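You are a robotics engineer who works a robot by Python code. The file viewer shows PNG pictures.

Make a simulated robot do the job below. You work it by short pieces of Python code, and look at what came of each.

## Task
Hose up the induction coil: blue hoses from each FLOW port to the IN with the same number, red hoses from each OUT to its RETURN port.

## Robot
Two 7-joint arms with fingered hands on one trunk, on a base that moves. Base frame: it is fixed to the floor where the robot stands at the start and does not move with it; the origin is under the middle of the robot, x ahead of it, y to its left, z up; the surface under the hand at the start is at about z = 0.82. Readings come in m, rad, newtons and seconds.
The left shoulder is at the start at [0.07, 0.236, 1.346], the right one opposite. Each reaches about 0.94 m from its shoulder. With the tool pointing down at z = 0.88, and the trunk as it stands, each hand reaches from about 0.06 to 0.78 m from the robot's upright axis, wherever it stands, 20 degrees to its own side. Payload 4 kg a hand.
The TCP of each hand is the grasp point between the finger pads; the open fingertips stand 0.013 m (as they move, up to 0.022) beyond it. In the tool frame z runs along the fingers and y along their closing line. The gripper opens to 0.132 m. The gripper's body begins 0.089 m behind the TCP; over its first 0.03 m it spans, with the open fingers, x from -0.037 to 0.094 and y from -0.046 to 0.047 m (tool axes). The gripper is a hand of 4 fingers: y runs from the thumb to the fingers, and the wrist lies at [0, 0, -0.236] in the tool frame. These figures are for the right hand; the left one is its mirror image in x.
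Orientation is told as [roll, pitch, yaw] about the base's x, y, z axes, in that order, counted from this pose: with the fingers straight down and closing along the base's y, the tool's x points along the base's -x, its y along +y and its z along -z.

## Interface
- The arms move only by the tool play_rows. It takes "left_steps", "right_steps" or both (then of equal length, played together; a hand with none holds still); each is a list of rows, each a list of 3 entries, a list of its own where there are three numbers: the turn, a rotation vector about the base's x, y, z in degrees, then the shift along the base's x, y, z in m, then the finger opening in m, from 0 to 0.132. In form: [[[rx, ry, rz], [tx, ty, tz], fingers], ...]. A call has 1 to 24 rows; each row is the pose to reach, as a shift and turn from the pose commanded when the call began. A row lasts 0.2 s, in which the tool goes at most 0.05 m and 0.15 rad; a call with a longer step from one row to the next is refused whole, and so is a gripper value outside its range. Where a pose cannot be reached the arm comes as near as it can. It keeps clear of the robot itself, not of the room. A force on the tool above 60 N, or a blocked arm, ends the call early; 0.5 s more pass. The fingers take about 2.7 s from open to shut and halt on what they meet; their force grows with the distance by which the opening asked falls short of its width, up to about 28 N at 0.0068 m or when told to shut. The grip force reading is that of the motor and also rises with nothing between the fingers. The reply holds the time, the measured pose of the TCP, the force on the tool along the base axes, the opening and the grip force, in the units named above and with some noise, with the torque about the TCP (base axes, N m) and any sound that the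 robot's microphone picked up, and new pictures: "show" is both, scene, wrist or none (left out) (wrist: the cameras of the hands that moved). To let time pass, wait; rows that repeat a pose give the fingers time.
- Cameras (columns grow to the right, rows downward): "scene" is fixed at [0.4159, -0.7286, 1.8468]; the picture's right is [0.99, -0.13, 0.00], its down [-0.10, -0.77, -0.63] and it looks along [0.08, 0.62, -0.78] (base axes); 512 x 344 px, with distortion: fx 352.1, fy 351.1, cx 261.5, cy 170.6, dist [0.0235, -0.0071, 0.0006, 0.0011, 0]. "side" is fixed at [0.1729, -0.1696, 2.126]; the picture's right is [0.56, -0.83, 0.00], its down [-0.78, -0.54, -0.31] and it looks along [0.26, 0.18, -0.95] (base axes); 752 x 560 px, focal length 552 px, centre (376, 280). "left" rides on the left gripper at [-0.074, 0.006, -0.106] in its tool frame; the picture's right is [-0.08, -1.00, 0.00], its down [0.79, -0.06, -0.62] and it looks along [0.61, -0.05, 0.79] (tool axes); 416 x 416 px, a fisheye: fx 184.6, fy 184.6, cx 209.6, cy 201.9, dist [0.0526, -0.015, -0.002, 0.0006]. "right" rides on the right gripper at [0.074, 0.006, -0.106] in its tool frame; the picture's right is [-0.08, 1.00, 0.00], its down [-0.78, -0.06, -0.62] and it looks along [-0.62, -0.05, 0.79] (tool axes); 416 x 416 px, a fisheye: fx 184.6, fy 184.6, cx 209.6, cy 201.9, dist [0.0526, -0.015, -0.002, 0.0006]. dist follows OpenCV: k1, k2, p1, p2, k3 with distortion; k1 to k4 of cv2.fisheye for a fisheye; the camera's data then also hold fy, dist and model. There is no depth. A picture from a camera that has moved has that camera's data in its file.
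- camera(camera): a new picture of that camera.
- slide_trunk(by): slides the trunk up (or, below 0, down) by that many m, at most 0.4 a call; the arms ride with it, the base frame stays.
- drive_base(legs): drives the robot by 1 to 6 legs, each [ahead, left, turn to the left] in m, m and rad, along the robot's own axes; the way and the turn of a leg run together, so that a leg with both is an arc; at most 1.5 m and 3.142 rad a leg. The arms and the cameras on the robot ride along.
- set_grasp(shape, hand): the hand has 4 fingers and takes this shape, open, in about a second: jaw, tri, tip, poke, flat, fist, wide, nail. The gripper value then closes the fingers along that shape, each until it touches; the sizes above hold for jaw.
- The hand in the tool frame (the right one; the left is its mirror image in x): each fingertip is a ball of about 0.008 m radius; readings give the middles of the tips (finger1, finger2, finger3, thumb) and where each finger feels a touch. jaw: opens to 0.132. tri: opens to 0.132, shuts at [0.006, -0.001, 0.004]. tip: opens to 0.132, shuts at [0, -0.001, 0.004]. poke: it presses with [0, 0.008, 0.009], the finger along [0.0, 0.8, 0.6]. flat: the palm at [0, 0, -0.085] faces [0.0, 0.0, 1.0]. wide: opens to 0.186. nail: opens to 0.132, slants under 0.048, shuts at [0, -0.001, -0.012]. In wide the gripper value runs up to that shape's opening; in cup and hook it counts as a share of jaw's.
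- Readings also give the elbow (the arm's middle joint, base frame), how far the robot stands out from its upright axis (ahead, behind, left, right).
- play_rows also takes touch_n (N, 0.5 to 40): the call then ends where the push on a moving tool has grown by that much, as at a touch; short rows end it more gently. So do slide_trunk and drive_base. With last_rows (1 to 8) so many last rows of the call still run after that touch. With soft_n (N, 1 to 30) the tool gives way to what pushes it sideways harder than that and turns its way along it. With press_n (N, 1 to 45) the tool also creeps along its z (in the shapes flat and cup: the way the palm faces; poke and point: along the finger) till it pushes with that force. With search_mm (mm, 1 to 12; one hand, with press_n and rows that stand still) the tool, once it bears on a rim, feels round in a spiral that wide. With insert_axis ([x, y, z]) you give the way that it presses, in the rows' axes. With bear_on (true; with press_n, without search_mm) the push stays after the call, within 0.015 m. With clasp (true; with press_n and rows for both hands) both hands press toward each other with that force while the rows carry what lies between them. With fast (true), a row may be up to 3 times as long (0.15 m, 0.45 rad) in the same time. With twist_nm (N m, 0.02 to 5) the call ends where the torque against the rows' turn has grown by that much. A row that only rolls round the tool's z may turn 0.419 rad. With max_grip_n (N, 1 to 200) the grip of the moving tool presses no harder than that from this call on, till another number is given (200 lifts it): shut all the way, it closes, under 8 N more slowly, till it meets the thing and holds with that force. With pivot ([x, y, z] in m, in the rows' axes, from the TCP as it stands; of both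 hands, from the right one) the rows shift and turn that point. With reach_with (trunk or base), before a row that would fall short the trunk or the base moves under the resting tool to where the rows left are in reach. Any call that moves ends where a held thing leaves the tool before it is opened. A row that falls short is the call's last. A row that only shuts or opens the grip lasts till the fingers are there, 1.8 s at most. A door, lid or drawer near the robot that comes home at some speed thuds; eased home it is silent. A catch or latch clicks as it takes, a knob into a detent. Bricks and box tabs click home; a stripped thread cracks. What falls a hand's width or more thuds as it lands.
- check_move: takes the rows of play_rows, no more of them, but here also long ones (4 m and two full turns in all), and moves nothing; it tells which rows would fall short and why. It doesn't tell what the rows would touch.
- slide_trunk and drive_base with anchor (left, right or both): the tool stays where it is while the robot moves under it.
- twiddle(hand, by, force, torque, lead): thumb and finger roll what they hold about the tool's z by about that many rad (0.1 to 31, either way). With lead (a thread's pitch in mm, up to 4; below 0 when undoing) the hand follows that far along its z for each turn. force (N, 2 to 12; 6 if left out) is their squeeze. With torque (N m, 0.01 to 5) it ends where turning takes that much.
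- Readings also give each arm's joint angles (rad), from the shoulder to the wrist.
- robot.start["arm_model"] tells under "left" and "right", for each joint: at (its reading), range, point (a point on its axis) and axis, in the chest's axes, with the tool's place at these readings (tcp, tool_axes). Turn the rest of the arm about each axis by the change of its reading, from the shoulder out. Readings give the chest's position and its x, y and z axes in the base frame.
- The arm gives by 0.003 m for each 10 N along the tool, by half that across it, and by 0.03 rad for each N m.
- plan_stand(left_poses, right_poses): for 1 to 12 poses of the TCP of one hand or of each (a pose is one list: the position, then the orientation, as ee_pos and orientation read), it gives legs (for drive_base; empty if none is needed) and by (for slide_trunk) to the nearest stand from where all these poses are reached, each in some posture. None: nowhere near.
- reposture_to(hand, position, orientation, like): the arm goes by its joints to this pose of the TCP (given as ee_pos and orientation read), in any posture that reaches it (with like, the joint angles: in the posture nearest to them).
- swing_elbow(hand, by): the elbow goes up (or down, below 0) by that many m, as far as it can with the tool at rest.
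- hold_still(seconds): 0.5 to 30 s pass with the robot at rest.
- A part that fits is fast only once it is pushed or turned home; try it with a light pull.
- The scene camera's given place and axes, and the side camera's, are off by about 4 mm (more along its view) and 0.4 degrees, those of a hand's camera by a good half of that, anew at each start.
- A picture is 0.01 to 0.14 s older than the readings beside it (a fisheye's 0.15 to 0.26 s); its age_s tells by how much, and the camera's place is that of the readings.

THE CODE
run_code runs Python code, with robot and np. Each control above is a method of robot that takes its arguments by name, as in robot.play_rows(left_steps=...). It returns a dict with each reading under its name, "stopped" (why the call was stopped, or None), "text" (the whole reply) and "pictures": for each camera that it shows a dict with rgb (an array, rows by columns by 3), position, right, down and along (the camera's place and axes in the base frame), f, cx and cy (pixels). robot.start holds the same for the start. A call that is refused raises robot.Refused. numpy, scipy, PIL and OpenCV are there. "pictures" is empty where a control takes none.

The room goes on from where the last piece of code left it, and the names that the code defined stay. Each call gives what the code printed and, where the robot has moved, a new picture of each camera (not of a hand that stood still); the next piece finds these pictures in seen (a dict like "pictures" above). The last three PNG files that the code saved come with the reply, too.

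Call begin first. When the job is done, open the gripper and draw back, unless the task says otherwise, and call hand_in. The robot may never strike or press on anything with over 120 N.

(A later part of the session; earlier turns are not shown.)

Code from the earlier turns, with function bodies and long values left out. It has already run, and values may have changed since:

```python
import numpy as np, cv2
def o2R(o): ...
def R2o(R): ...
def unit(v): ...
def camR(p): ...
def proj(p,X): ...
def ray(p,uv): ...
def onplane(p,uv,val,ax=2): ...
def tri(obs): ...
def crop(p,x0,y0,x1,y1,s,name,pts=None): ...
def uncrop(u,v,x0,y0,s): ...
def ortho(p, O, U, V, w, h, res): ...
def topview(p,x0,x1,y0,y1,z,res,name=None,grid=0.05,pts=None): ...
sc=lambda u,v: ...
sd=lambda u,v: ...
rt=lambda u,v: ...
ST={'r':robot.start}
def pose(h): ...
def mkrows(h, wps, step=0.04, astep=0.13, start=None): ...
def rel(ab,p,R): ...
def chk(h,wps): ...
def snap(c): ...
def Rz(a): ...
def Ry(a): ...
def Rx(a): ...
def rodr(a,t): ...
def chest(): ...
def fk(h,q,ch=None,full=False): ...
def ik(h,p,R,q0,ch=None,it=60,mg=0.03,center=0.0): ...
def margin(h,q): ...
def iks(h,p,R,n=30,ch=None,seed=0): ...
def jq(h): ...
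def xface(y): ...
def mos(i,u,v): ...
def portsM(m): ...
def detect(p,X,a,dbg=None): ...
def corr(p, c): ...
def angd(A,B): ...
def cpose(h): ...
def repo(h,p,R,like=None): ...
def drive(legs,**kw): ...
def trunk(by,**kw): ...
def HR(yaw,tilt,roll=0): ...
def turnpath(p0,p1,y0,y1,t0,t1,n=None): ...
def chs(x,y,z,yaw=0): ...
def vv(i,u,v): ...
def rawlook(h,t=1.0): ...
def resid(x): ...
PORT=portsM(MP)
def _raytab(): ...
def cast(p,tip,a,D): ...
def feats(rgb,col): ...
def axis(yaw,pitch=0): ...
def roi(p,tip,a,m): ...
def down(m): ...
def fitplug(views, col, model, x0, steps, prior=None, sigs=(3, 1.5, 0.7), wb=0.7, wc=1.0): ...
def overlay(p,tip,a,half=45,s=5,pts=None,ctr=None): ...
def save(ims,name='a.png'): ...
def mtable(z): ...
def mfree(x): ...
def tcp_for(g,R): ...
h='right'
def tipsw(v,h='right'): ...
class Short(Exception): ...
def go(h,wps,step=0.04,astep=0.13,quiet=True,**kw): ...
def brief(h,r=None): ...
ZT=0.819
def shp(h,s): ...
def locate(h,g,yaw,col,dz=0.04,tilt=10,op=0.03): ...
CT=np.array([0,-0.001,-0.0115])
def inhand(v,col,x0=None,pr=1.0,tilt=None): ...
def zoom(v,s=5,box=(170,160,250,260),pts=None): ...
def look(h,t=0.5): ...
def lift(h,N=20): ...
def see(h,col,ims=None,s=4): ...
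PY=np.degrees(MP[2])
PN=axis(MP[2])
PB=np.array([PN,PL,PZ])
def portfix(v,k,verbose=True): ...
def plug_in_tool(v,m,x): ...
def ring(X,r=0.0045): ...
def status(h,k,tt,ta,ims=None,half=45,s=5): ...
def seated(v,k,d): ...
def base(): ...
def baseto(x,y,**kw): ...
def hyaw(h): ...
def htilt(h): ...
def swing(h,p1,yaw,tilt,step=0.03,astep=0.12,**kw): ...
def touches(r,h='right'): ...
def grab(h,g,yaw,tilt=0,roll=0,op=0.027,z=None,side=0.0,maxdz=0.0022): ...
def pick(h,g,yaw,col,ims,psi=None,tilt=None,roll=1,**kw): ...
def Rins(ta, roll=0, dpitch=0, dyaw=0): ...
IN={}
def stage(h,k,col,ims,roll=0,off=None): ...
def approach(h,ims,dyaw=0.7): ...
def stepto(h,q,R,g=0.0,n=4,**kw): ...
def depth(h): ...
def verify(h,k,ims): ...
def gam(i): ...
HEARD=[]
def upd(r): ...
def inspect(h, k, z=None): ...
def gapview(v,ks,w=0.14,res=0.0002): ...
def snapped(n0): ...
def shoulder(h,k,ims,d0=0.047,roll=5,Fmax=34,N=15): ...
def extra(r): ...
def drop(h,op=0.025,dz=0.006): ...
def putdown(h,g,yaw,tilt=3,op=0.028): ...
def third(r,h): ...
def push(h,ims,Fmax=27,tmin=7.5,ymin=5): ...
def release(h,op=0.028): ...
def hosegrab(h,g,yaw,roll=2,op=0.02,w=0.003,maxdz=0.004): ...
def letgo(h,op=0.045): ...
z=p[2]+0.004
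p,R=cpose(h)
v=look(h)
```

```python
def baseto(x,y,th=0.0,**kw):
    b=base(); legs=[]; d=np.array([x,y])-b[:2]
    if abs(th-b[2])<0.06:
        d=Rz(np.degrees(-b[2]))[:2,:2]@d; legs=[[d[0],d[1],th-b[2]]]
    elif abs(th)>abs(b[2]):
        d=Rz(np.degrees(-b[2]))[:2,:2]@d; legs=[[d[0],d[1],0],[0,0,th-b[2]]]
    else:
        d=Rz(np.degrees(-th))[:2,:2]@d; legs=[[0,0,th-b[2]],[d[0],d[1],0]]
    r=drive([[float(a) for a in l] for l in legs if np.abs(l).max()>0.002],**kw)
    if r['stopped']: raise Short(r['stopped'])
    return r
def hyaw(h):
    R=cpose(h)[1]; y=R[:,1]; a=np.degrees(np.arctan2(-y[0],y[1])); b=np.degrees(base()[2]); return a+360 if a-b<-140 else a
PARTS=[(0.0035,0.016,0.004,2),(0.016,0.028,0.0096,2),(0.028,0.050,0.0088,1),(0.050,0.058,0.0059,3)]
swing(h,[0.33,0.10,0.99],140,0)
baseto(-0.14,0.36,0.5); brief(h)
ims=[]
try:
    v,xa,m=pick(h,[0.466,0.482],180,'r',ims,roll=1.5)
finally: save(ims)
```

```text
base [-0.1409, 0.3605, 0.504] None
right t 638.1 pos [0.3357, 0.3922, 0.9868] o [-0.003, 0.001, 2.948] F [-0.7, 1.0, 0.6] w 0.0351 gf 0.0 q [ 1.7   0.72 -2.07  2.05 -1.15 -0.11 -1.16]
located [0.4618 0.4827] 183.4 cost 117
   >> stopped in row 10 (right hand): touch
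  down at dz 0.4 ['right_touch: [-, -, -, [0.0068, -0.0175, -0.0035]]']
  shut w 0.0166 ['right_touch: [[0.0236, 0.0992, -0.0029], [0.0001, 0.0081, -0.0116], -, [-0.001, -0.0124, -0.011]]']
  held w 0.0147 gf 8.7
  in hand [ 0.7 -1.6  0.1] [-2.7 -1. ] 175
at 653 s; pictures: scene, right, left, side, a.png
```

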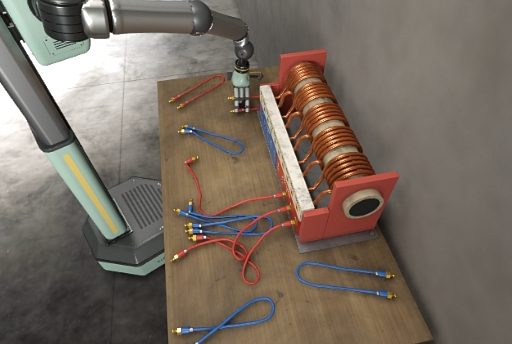

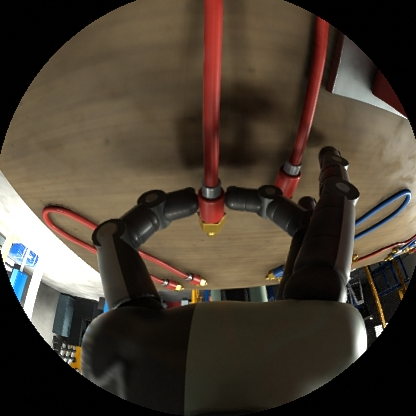

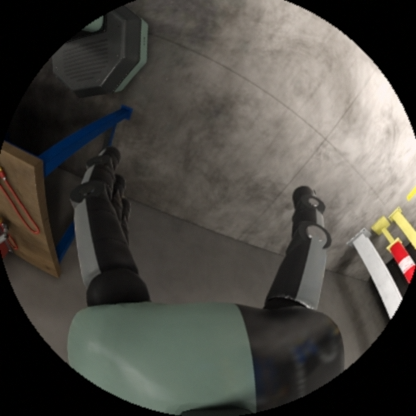

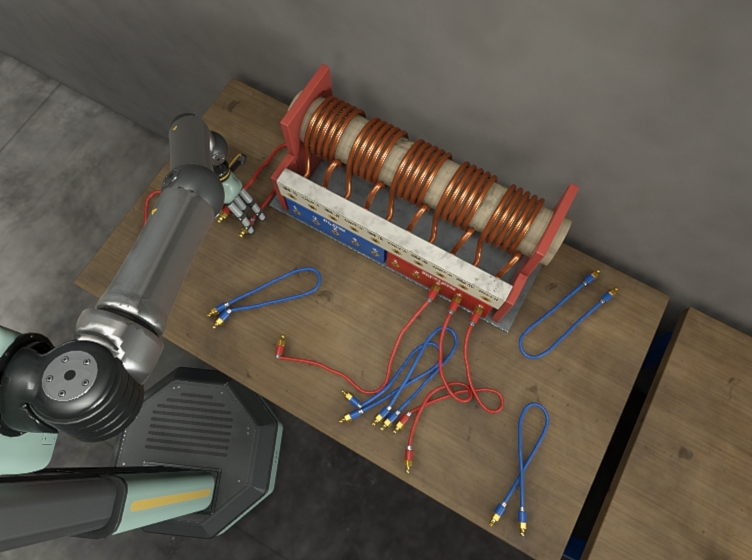

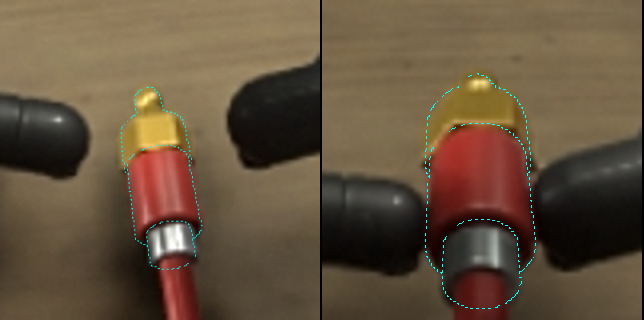

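```python
def stage(h,k,col,ims,roll=0,off=None):
    off=([-0.10,0,0.0] if k<10 else [-0.03,0.028,0.05]) if off is None else off
    R=HR(PY+3,8,roll); tt=np.array([-0.0435,-0.003,-0.007]); q=PORT[k]+PB.T@off-R@tt
    p,_=cpose(h); mid=q+[0,0,max(0,min(0.04,p[2]-q[2]))]-PN*0.01
    swing(h,mid,PY+3,8,step=0.02); go(h,[(q,R,None)],step=0.02,max_grip_n=20)
    v,xa,m=see(h,col,ims); tt,ta=plug_in_tool(v,m,xa); IN.update(tt=tt,ta=ta,k=k,col=col,roll=roll); return xa
ims=[]
try:
    swing(h,[0.36,0.46,0.97],175,10,step=0.02); swing(h,[0.40,0.40,1.02],40,10,step=0.02,astep=0.1)
    baseto(-0.10,0.20,0); brief(h)
    stage(h,6,'r',ims); approach(h,ims); ok=push(h,ims)
    if ok: release(h)
finally: save(ims)
```

```text
base [-0.1003, 0.1971, -0.002] None
right t 664.8 pos [0.3939, -0.0258, 1.0185] o [-0.012, -0.172, 0.202] F [-0.3, -0.4, 0.2] w 0.0123 gf 20.2 q [ 1.56  0.86 -1.78  2.02 -1.28 -0.25  0.94]
  in hand [ 0.  -1.9 -0.6] [-0.9 12.6] 224
  hand yaw,tilt [ 1.6 -2.6]
  ports [3, 5, 18] shift(n,l,z) mm [ 0.9  0.8 -0.1] res 0.1
  tip-port (n,l,z) mm [-14.9   1.6  -1.3] axis [1.    0.012 0.   ] F [ 0.4 -0.  -0.6] ee-cam [-0.6 -0.9  2.2] cmd-cam [-1.1 -2.4  1.4]
  ports [3, 14, 18] shift(n,l,z) mm [ 1.1 -0.2  1. ] res 0.1
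  tip-port (n,l,z) mm [-4.7 -0.2 -0.6] axis [1.    0.014 0.002] F [ 0.2  0.2 -0.2] ee-cam [-1.9  0.7 -0.5] cmd-cam [-1.5 -1.2  0.5]
  blocked at [ 2.6 -0.2 -0.2] ['-2:-0/-0/-0', '1:-2/0/-0', '3:-6/0/-1']
Traceback (most recent call last):
  File "code64", line 12, in <module>
    stage(h,6,'r',ims); approach(h,ims); ok=push(h,ims)
                                            ~~~~^^^^^^^
  File "code57", line 17, in push
    e,v,d=depth(h); print('  blocked at',(e*1000).round(1),log); ims.append(gam(zoom(v,4))); raise Short('blocked')
                                                                                             ^^^^^^^^^^^^^^^^^^^^^^
Short: blocked
at 676 s; pictures: scene, right, left, side, a.png
```

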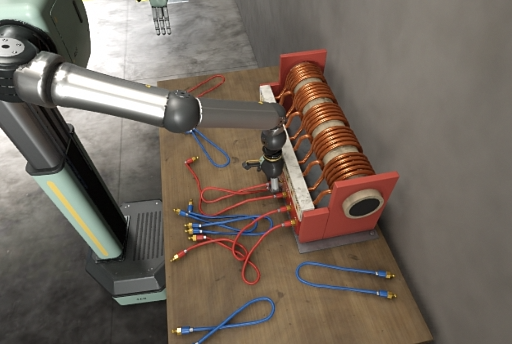

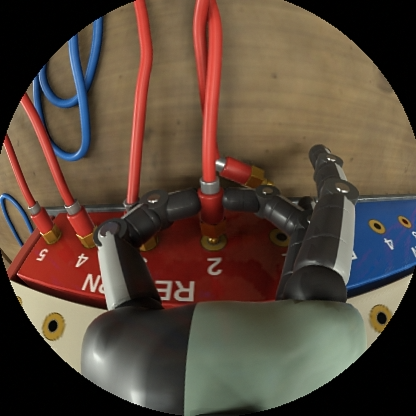

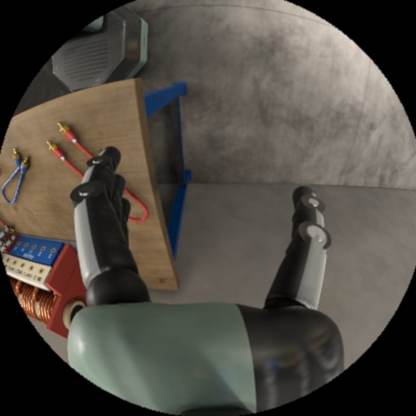

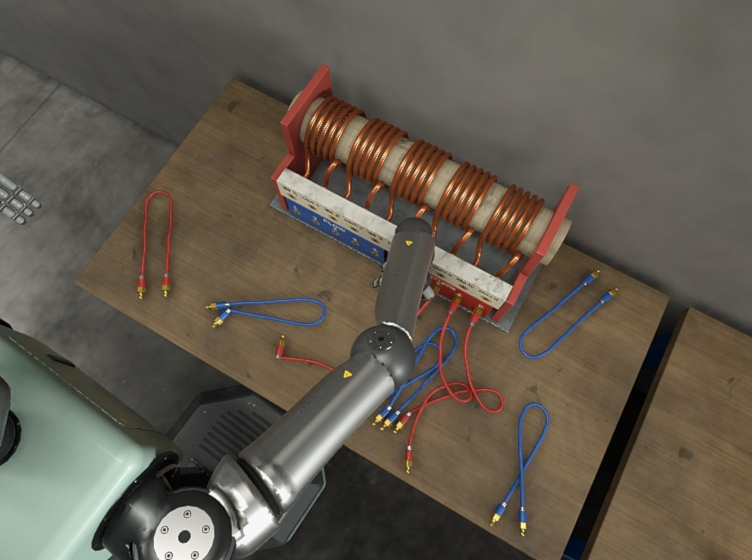

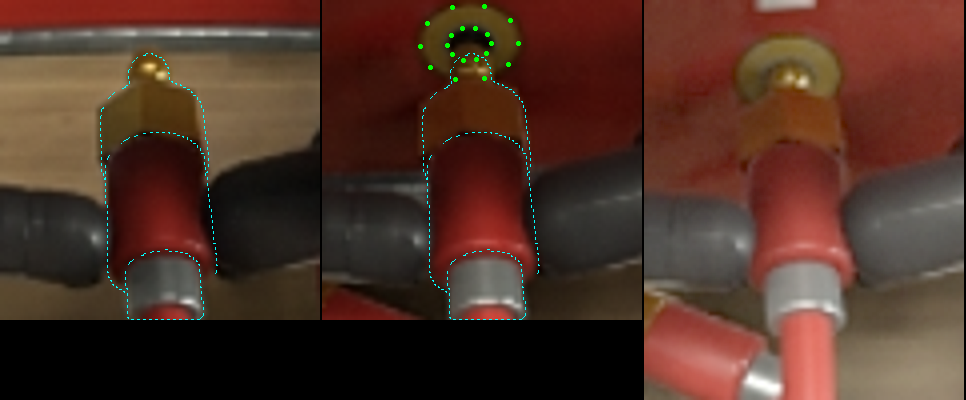

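```python
print(ST['r']['right_torque'],touches(ST['r']))
def approach(h,ims,tstart=3.0,ystart=2.0):
    k,tt,ta=IN['k'],IN['tt'],IN['ta']; _,x=Rins(ta,IN['roll'],dyaw=0.7); x0=x.copy()
    x=np.array([max(x[0],min(ystart,x[0]+4)),max(x[1],min(tstart,x[1]+8) if k<10 else -10)]); RI=HR(PY+x[0],x[1],IN['roll']); IN['RI']=RI; IN['x']=x; print('  hand yaw,tilt',x0.round(1),'->',x.round(1))
    go(h,[(PORT[k]-PN*0.022-RI@tt,RI,None),(PORT[k]-PN*0.015-RI@tt,RI,None)],step=0.012)
    e,v=status(h,k,tt,ta)
    p,R=cpose(h); go(h,[(p-PB.T@(e-[-0.005,0,-0.0005]),RI,None)]*2,step=0.005)
    e,v=status(h,k,tt,ta,ims,half=40,s=4); p,R=cpose(h); IN['P0']=p-PB.T@(e-[0,0,-0.0005]); IN['e']=e
def push(h,ims,Fmax=27,tmin=7.5,ymin=5):
    P0,RI=IN['P0'],IN['RI']; cpose(h); off=np.zeros(3); n0=len(HEARD); log=[]
    x=IN['x']; x2=np.array([max(x[0],ymin),max(x[1],tmin if IN['k']<10 else 0)])
    a=RI@IN['ta']; cor=(a-PN*(a@PN))*0.043
    for dd in [-0.002,0.001,0.003,0.005,0.007,0.009,0.011,0.0135]+list(np.arange(0.016,0.0315,0.0018)):
        t=np.clip((dd-0.005)/0.0085,0,1); t1=np.clip((dd-0.005)/0.006,0,1); y=x+(x2-x)*t; R=HR(PY+y[0],y[1],IN['roll']); q=P0+PN*dd+off+RI@CT-R@CT+t1*cor
        F,r=stepto(h,q,R,max_grip_n=200 if dd>0.012 else 15)
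        if dd>0.002: off=off+PB.T@np.array([0,F[1],F[2]])*0.00010
        log.append('%.0f:%.0f/%.0f/%.0f'%(dd*1000,*F))
        if dd<=0.003 and F[0]<-4.5:
            e,v,d=depth(h); print('  blocked at',(e*1000).round(1),log,r[h+'_torque']); ims.append(gam(zoom(v,4))); raise Short('blocked')
        if snapped(n0) or F[0]<-Fmax or (third(r,h) and dd>0.012 and abs(r[h+'_torque'][2])>0.3) or abs(r[h+'_torque'][1])>0.6: break
    print('  ',' '.join(log),'T',r[h+'_torque'],'gf',r[h+'_grip_force'],'3rd' if third(r,h) else '')
    if snapped(n0) and F[0]>-10: F,r=stepto(h,q+PN*0.001,R)
    e,v,d=depth(h); print('  depth',(e*1000).round(1),'snap',snapped(n0)); ims.append(gam(zoom(v,4))); IN['F']=F; IN['depth']=e[0]
    return snapped(n0)
ims=[]
try:
    p,R=cpose(h); go(h,[(p-PN*0.02,R,None)],step=0.005)
    approach(h,ims); ok=push(h,ims)
    if ok: release(h)
finally: save(ims)
```

```text
[0.03, -0.65, 0.0] ['right_touch: [-, [-0.0004, 0.0089, -0.0118], -, [-0.0002, -0.0107, -0.0115]]']
  hand yaw,tilt [ 1.6 -2.6] -> [2. 3.]
  ports [3, 5, 18] shift(n,l,z) mm [ 0.1 -0.7  0.4] res 0.24
  tip-port (n,l,z) mm [-14.2   2.5  -0.6] axis [0.995 0.02  0.098] F [ 0.2  0.2 -0.1] ee-cam [-0.1  0.6  0.3] cmd-cam [-0.9 -1.7  0.2]
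  ports [3, 5, 18] shift(n,l,z) mm [0.2 1.  0.6] res 0.06
  tip-port (n,l,z) mm [-5.3 -1.2 -0.5] axis [0.995 0.019 0.099] F [ 0.2 -0.3 -0.2] ee-cam [ 0.3 -1.1 -0.1] cmd-cam [-0.6 -2.3  0.1]
   ## heard: snap
   -2:0/0/-1 1:-1/1/-0 3:-1/1/-0 5:-4/1/1 7:-7/0/0 9:-8/-1/-1 11:-8/-1/-1 14:-8/-1/-0 16:-12/-2/-0 18:-15/-1/1 20:-18/-1/0 21:-21/-1/1 23:-23/-1/2 25:-24/-1/2 27:-24/-1/3 29:-21/-1/2 T [0.07, -0.42, 0.07] gf 27.9 3rd
  depth [18.3  1.   6.2] snap True
  released [-5.2 -0.  -0. ] [-1.3  2.7  1.4] 0.0288 ['right_touch: [-, -, -, [0.0018, -0.0519, -0.0114]]']
at 701 s; pictures: scene, right, side, a.png
```

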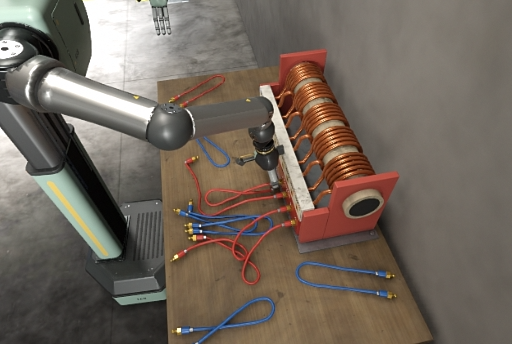

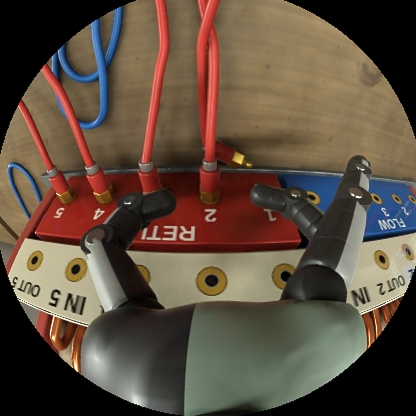

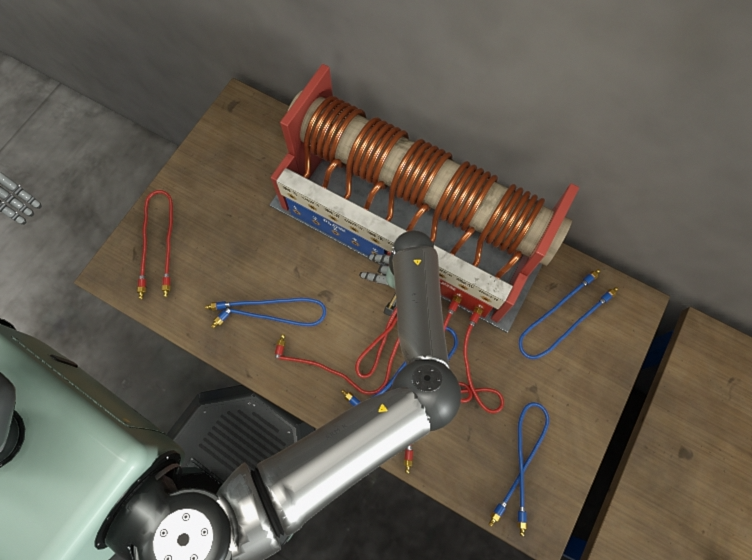

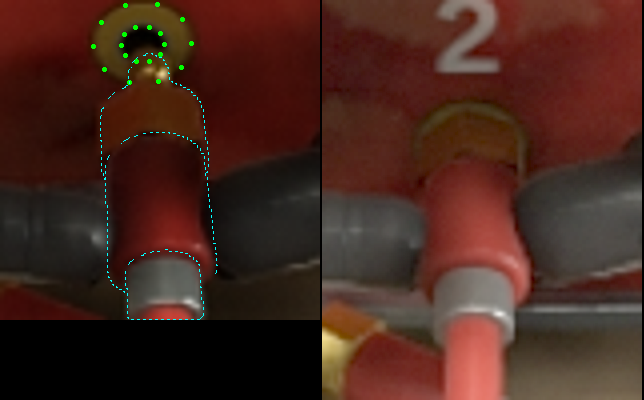

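```python
swing(h,[0.44,0.03,0.95],PY,5); swing(h,[0.42,0.06,0.93],100,-10)
v=look(h); a=np.array(topview(v,0.25,0.60,-0.2,0.2,0.824,0.0006))
swing(h,[0.40,0.06,0.93],180,0)
v=look(h); b=np.array(topview(v,0.25,0.60,-0.2,0.2,0.824,0.0006)); save([a,b])
```

```text
at 711 s; pictures: scene, right, side, a.png
```

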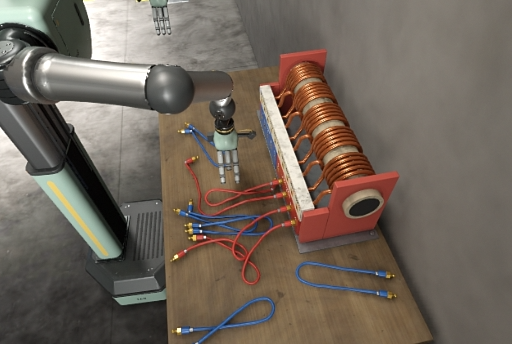

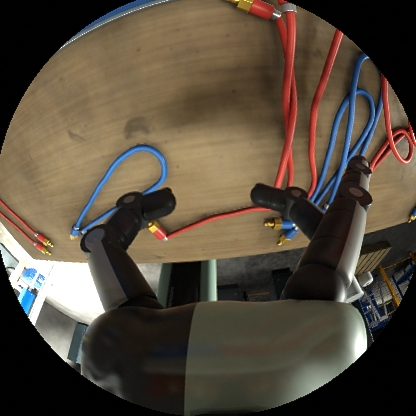

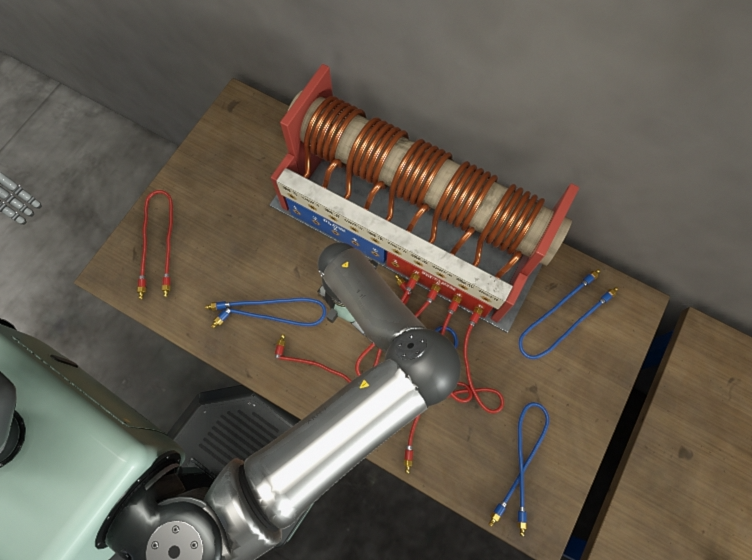

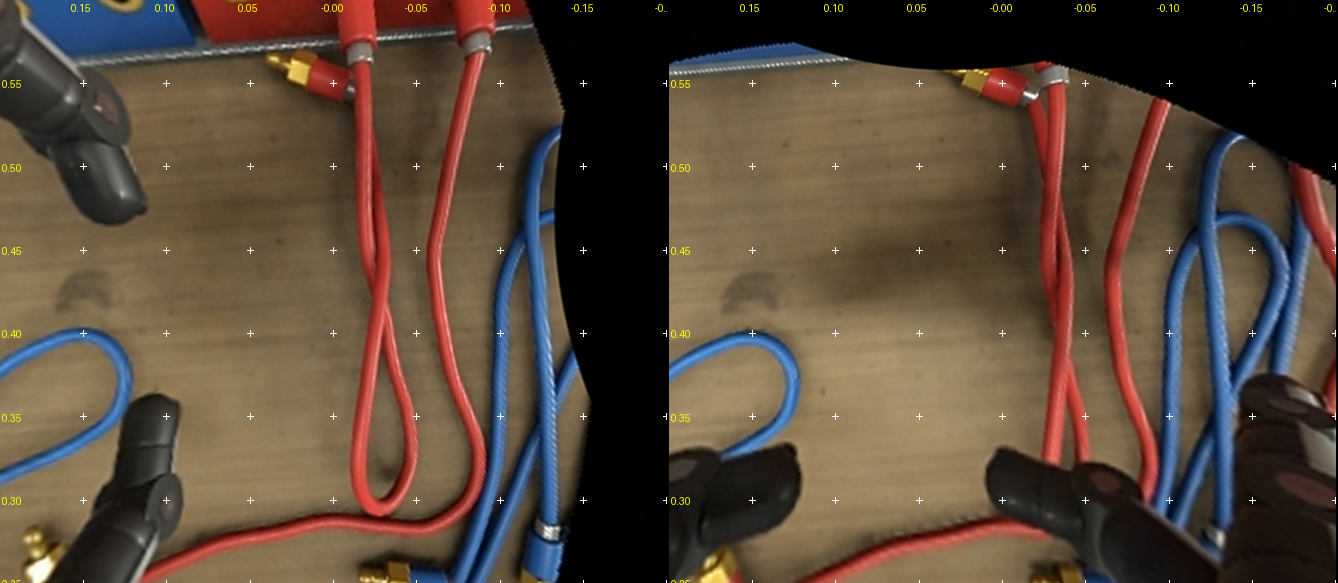

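```python
def rake(h,path,yaw,roll=20,op=0.10,ims=None,up=0.001,maxh=0.004):
    shp(h,'tip'); R=HR(yaw,0,roll); go(h,[(None,None,op)]*2)
    T=np.array([0,-(op/2+0.0095),0.0045]); zc=ZT+0.0105
    P=lambda g,z:np.array([g[0],g[1],z])-R@T
    p,_=cpose(h); q=P(path[0],zc+0.06); swing(h,[q[0],q[1],max(q[2],p[2]-0.02)],yaw,0); go(h,[(q,R,op),(P(path[0],zc+0.025),R,op)],step=0.02)
    v=look(h); T=np.array(ST['r'][h+'_fingertips'][3]); dd=cpose(h)[0]-v['tcp'][0]; P=lambda g,z:np.array([g[0],g[1],z])-R@T+dd
    go(h,[(P(path[0],zc+0.02),R,op),(P(path[0],zc-0.005),R,op)],step=0.003,touch_n=3)
    v=look(h); z=(v['tcp'][0]+v['tcp'][1]@T)[2]; print('  rake down at',round((z-zc)*1000,1))
    if ims is not None: ims.append(np.ascontiguousarray(np.rot90(v['rgb'],2)))
    if z-zc>maxh: raise Short('rake not down')
    z=min(z,zc+0.001)+up
    r=go(h,[(P(g,z),R,op) for g in path],step=0.008,touch_n=10)
    if ims is not None: ims.append(np.ascontiguousarray(np.rot90(look(h)['rgb'],2)))
    p,_=cpose(h); b=unit(np.r_[np.array(path[-2])-np.array(path[-1]),0])*0.004; go(h,[(p+b+[0,0,0.004],R,op),(p+b+[0,0,0.07],R,op)],step=0.015)
ims=[]
try:
    swing(h,[0.36,0.03,0.95],20,0)
    rake(h,[(0.333,-0.031),(0.335,0.02),(0.33,0.095)],10,ims=ims)
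    swing(h,[0.42,0.09,0.94],100,-10); v=look(h); ims.append(np.array(topview(v,0.22,0.60,-0.15,0.25,0.824,0.0007)))
finally: save(ims)
```

```text
>> stopped in row 11 (right hand): touch
  rake down at 1.8
at 737 s; pictures: scene, right, side, a.png
```

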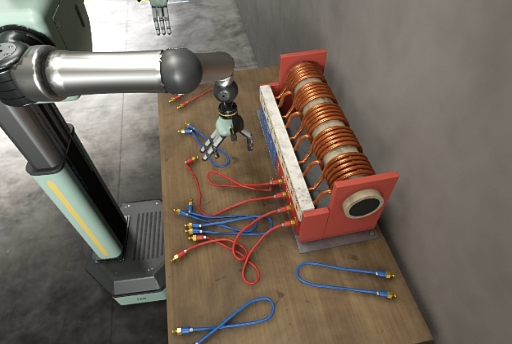

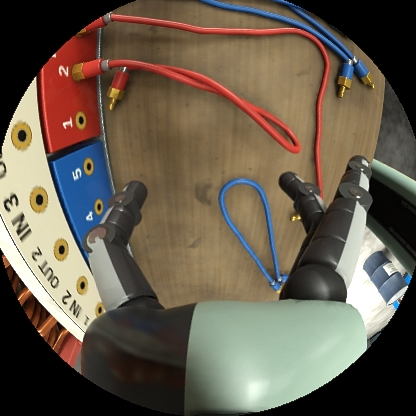

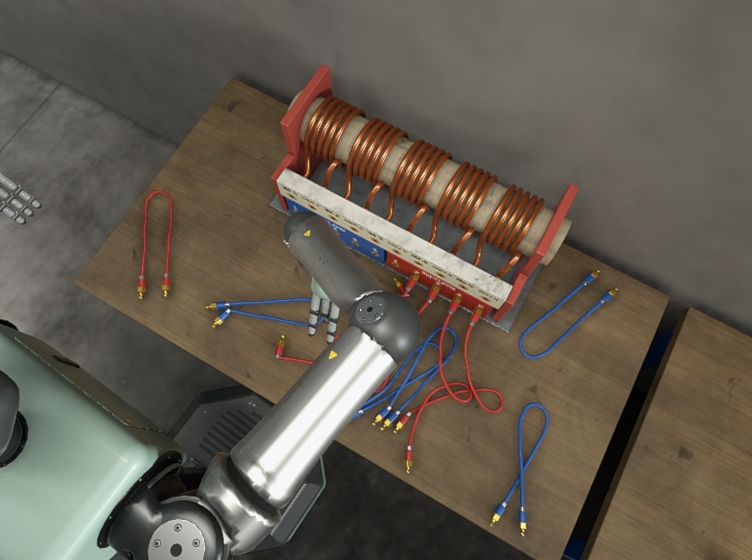

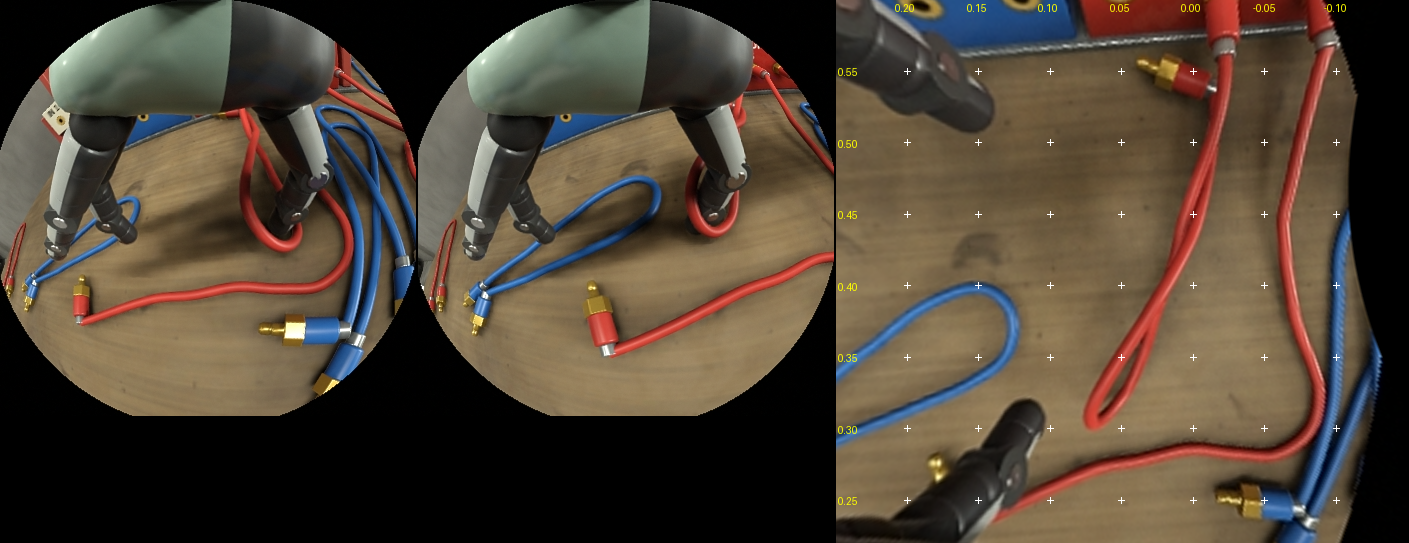

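```python
shp(h,'nail'); go(h,[(None,None,0.05)]*3)
swing(h,[0.37,0.075,0.90],70,25); va=look(h)
swing(h,[0.30,0.075,0.91],160,0); vb=look(h)
save([np.array(crop(va,100,30,340,250,3,None)),np.array(crop(vb,100,30,340,250,3,None))])
```

```text
at 747 s; pictures: scene, right, side, a.png
```

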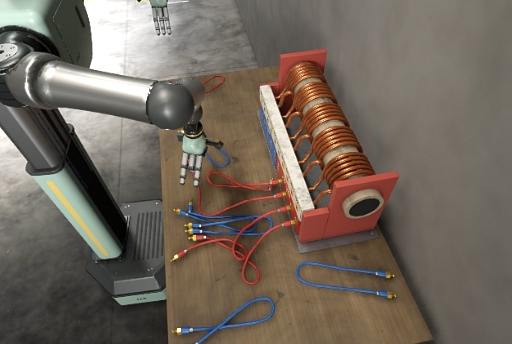

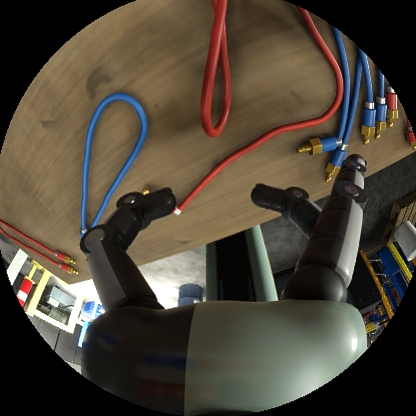

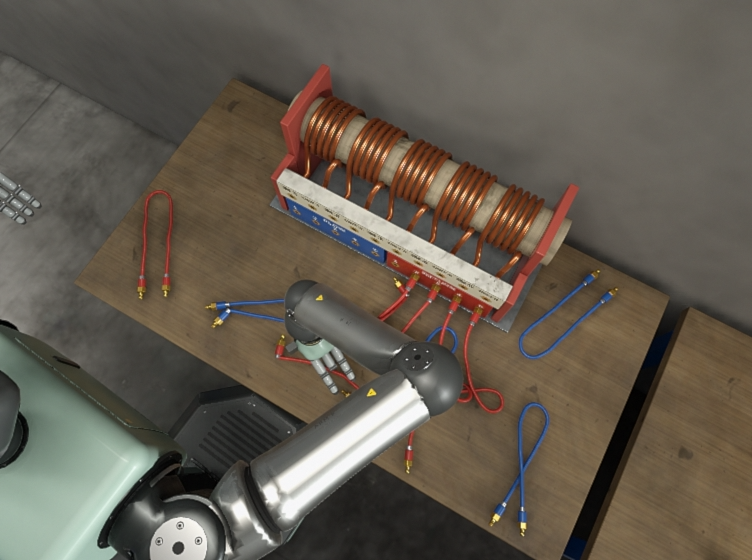

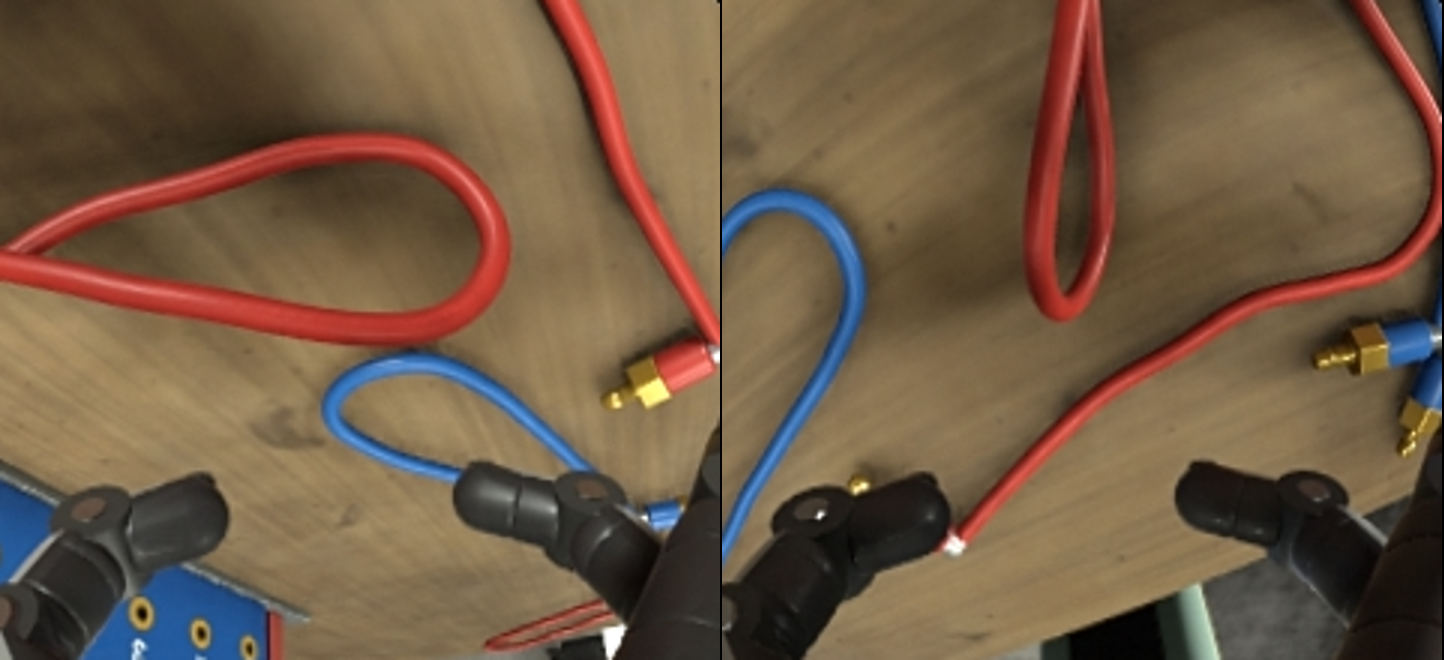

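```python
def curve3(pa,A,pb,B):
    B=np.array(B,float); Bs=np.concatenate([np.linspace(B[i],B[i+1],30) for i in range(len(B)-1)]); out=[]
    for uv in A:
        c=[tri([(pa,uv),(pb,b)]) for b in Bs]; X,e=min(c,key=lambda t:sum(t[1])); out.append(X); print(X,np.round(e,1))
    return np.array(out)
ua=lambda u,v:uncrop(u,v,100,30,3); ub=lambda u,v:uncrop(u-722,v,100,30,3)
C=curve3(va,[ua(380,330),ua(250,312),ua(120,285)],vb,[ub(1050,300),ub(1042,250),ub(1048,170),ub(1060,80),ub(1073,5)])
def airgrab(h,g,yaw,op=0.025,w=0.002):
    R=HR(yaw,0,2); p=tcp_for(g,R); swing(h,p+[0,0,0.04],yaw,0); go(h,[(None,R,op)]*3,max_grip_n=5)
    v=look(h); dd=cpose(h)[0]-v['tcp'][0]; go(h,[(p+dd,R,op)],step=0.006,touch_n=4); v=look(h)
    r=go(h,[(None,None,w)]*5); print('  hose w',r[h+'_grip_width'],r[h+'_grip_force'],touches(r,h))
    return [zoom(v,3,(130,140,300,260)),zoom(look(h),3,(130,140,300,260))]
g=C[1]; d=C[2]-C[0]; yw=np.degrees(np.arctan2(d[1],d[0])); print(yw)
save(airgrab(h,g,yw))
```

```text
[0.3507 0.0571 0.874 ] [0.1 0.1]
[0.3757 0.0421 0.8706] [0. 0.]
[0.3993 0.0264 0.8632] [3.5 3. ]
-32.26347670347692
  hose w 0.0021 4.9 []
at 760 s; pictures: scene, right, side, a.png
```

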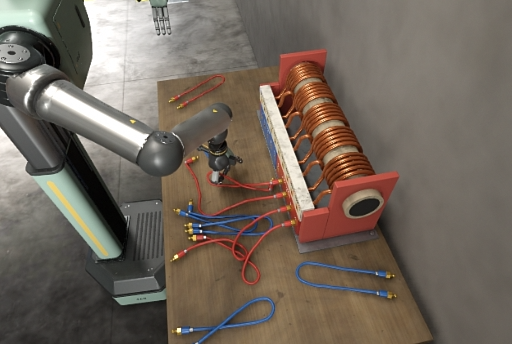

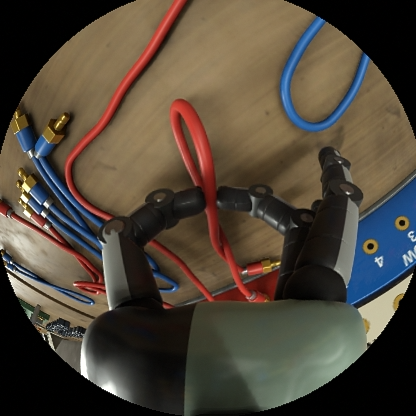

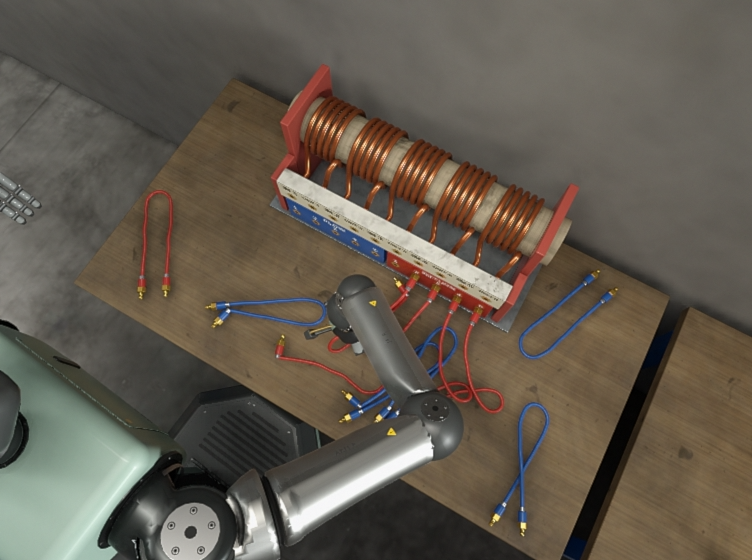

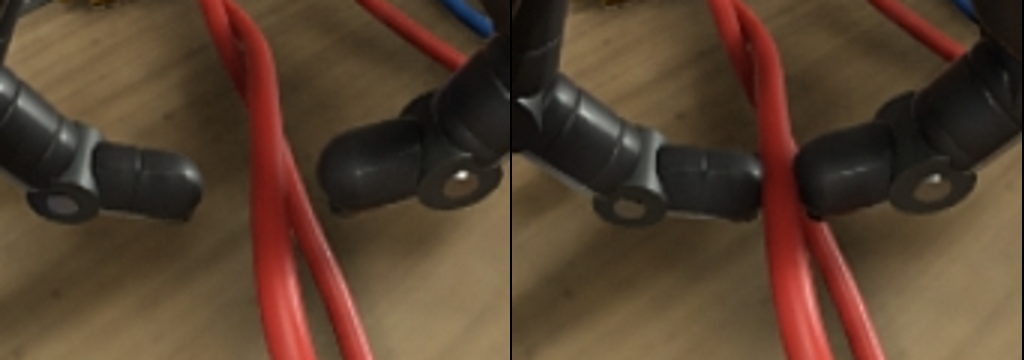

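```python
v=look(h)
save([gam(zoom(v,6,(180,190,300,310))),np.array(crop(seen['scene'],200,155,300,215,9,None))])
```

```text
at 761 s; pictures: scene, side, a.png
```

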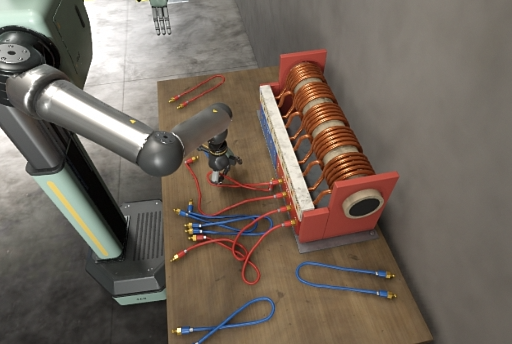

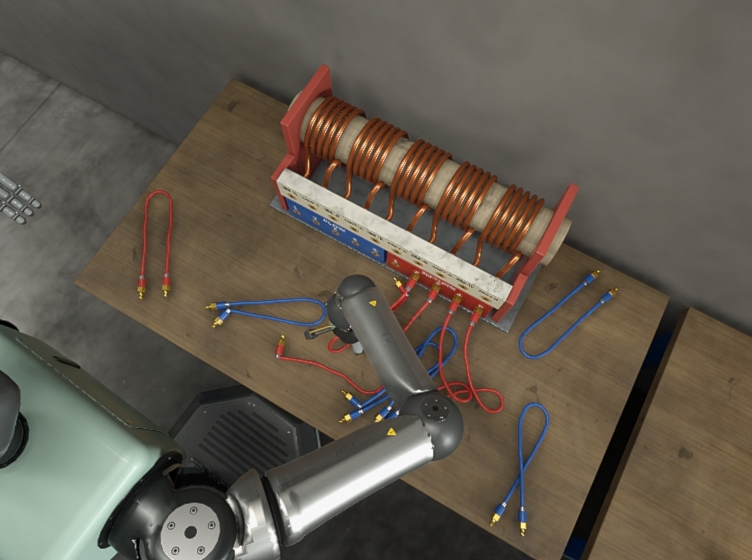

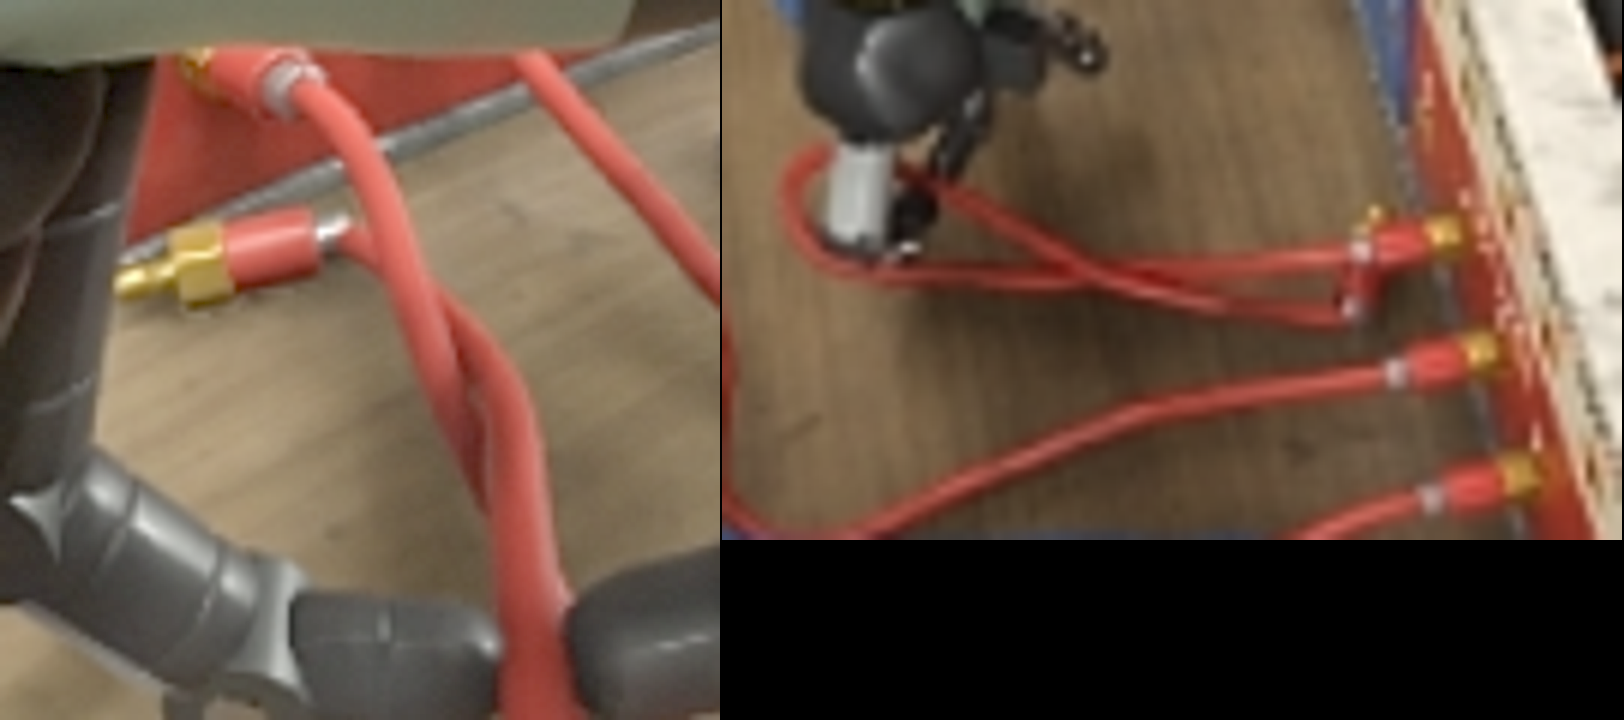

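```python
go(h,[(None,None,0.002)]*2,max_grip_n=8)
swing(h,[0.33,0.04,0.90],-25,5,step=0.01); r=swing(h,[0.32,0.05,0.98],-20,25,step=0.01,astep=0.05,quiet=False)
v=look(h); save([np.array(crop(snap('scene'),180,130,300,215,7,None))])
```

```text
right t 765.4 pos [0.3194, 0.0498, 0.9804] o [0.001, -0.444, -0.346] F [0.6, -0.3, -0.6] w 0.0022 gf 8.1 q [ 1.68  0.32 -2.16  2.28 -1.38 -0.61  2.34]
at 766 s; pictures: scene, right, side, a.png
```

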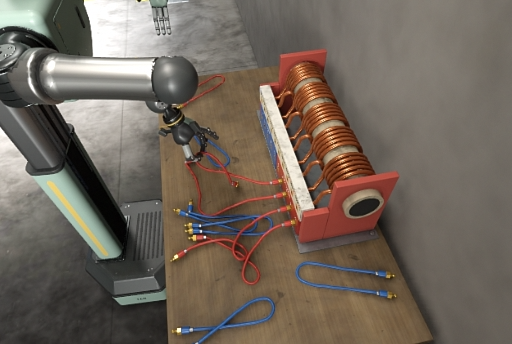

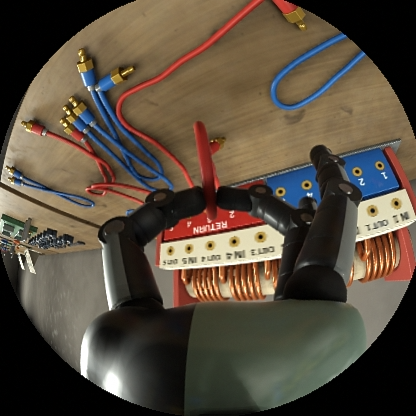

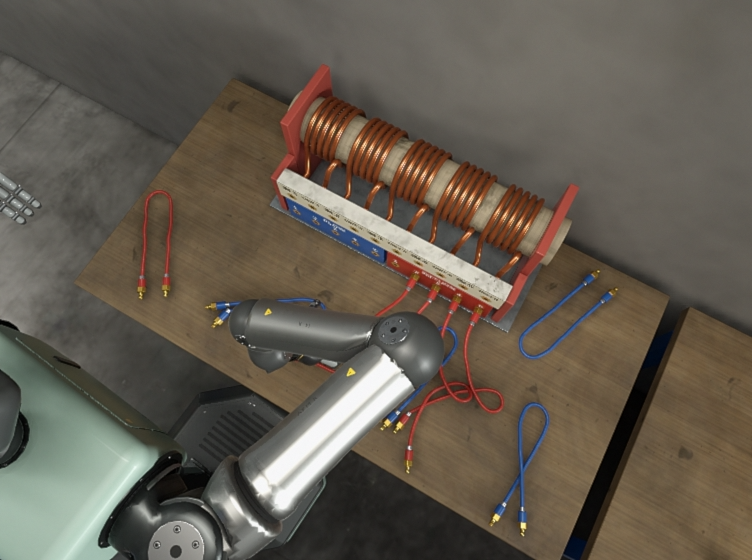

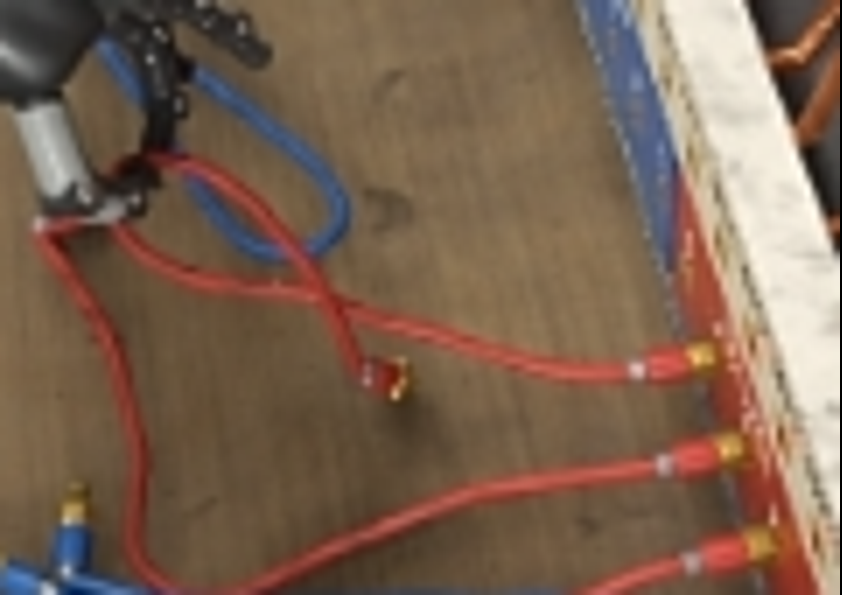

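```python
ims=[]
swing(h,[0.385,0.01,1.07],-15,25,step=0.01,astep=0.05); ims.append(np.array(crop(snap('scene'),180,110,300,215,5,None)))
swing(h,[0.385,0.05,1.07],70,20,step=0.01,astep=0.06,quiet=False); ims.append(np.array(crop(snap('scene'),180,110,300,215,5,None)))
save(ims)
```

```text
right t 775.4 pos [0.3836, 0.0494, 1.0691] o [0.003, -0.358, 1.225] F [0.2, 0.0, -0.6] w 0.0022 gf 8.3 q [ 1.96  0.85 -2.16  2.11 -0.83  0.07 -0.  ]
at 776 s; pictures: scene, right, side, a.png
```

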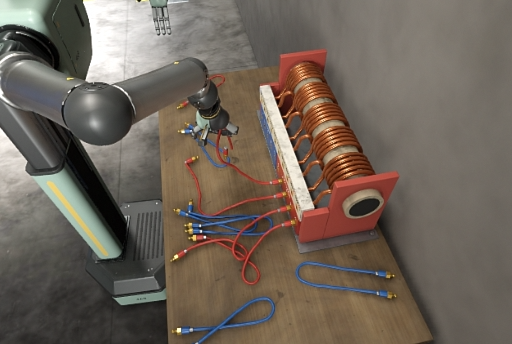

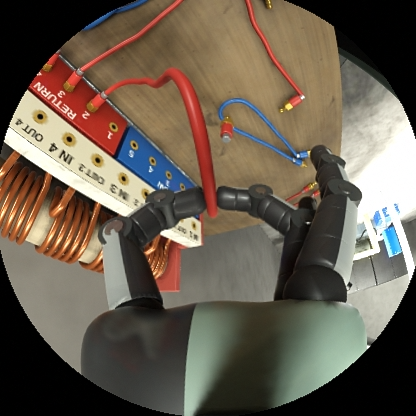

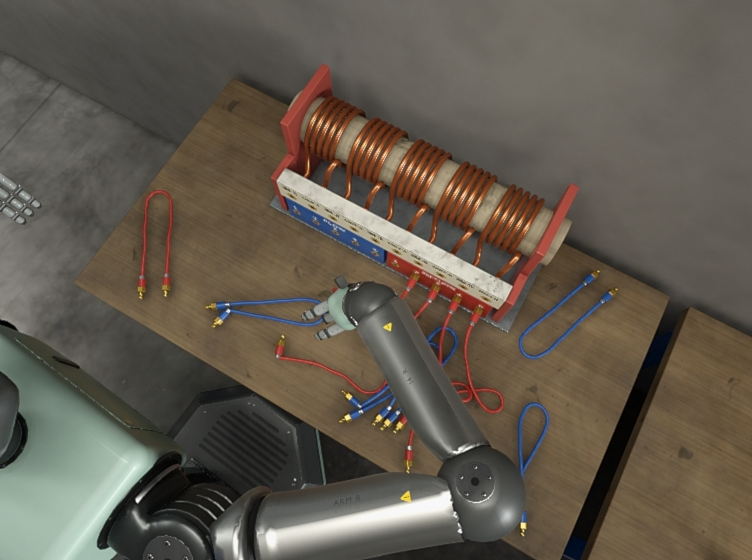

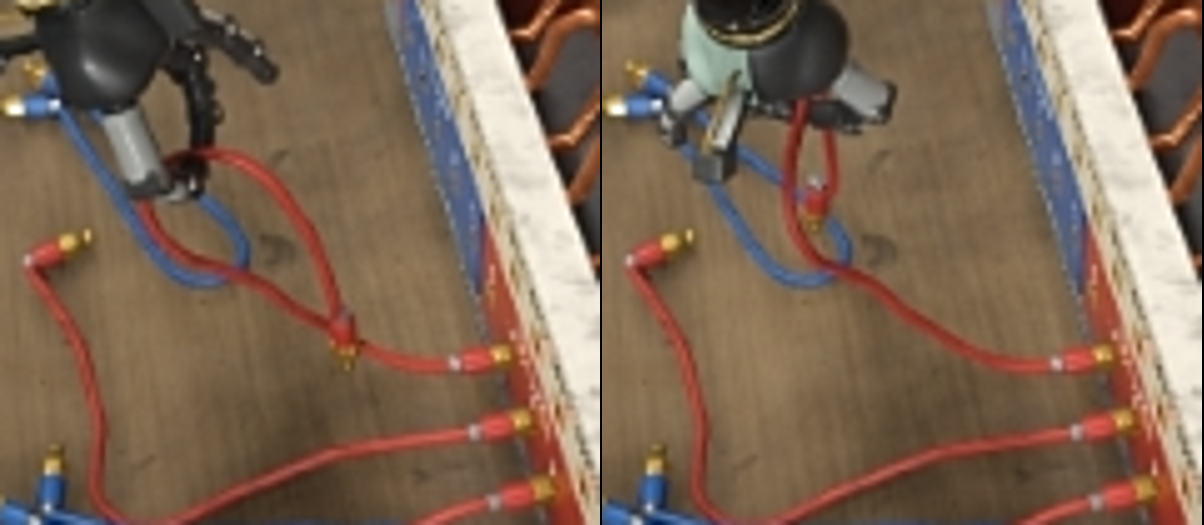

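```python
baseto(-0.10,0.31)
swing(h,[0.45,0.20,1.0],85,20,step=0.01); swing(h,[0.45,0.19,0.96],90,15,step=0.008); swing(h,[0.445,0.11,0.88],90,5,step=0.008); swing(h,[0.44,0.075,0.835],90,0,step=0.008)
ims=[np.ascontiguousarray(np.rot90(look(h)['rgb'],2))]
letgo(h,0.05)
swing(h,[0.42,0.20,0.95],100,-10); v=look(h); ims.append(np.array(topview(v,0.2,0.60,-0.1,0.42,0.826,0.0007))); save(ims)
```

```text
base [-0.1, 0.3106, 0.002] None
at 797 s; pictures: scene, right, left, side, a.png
```

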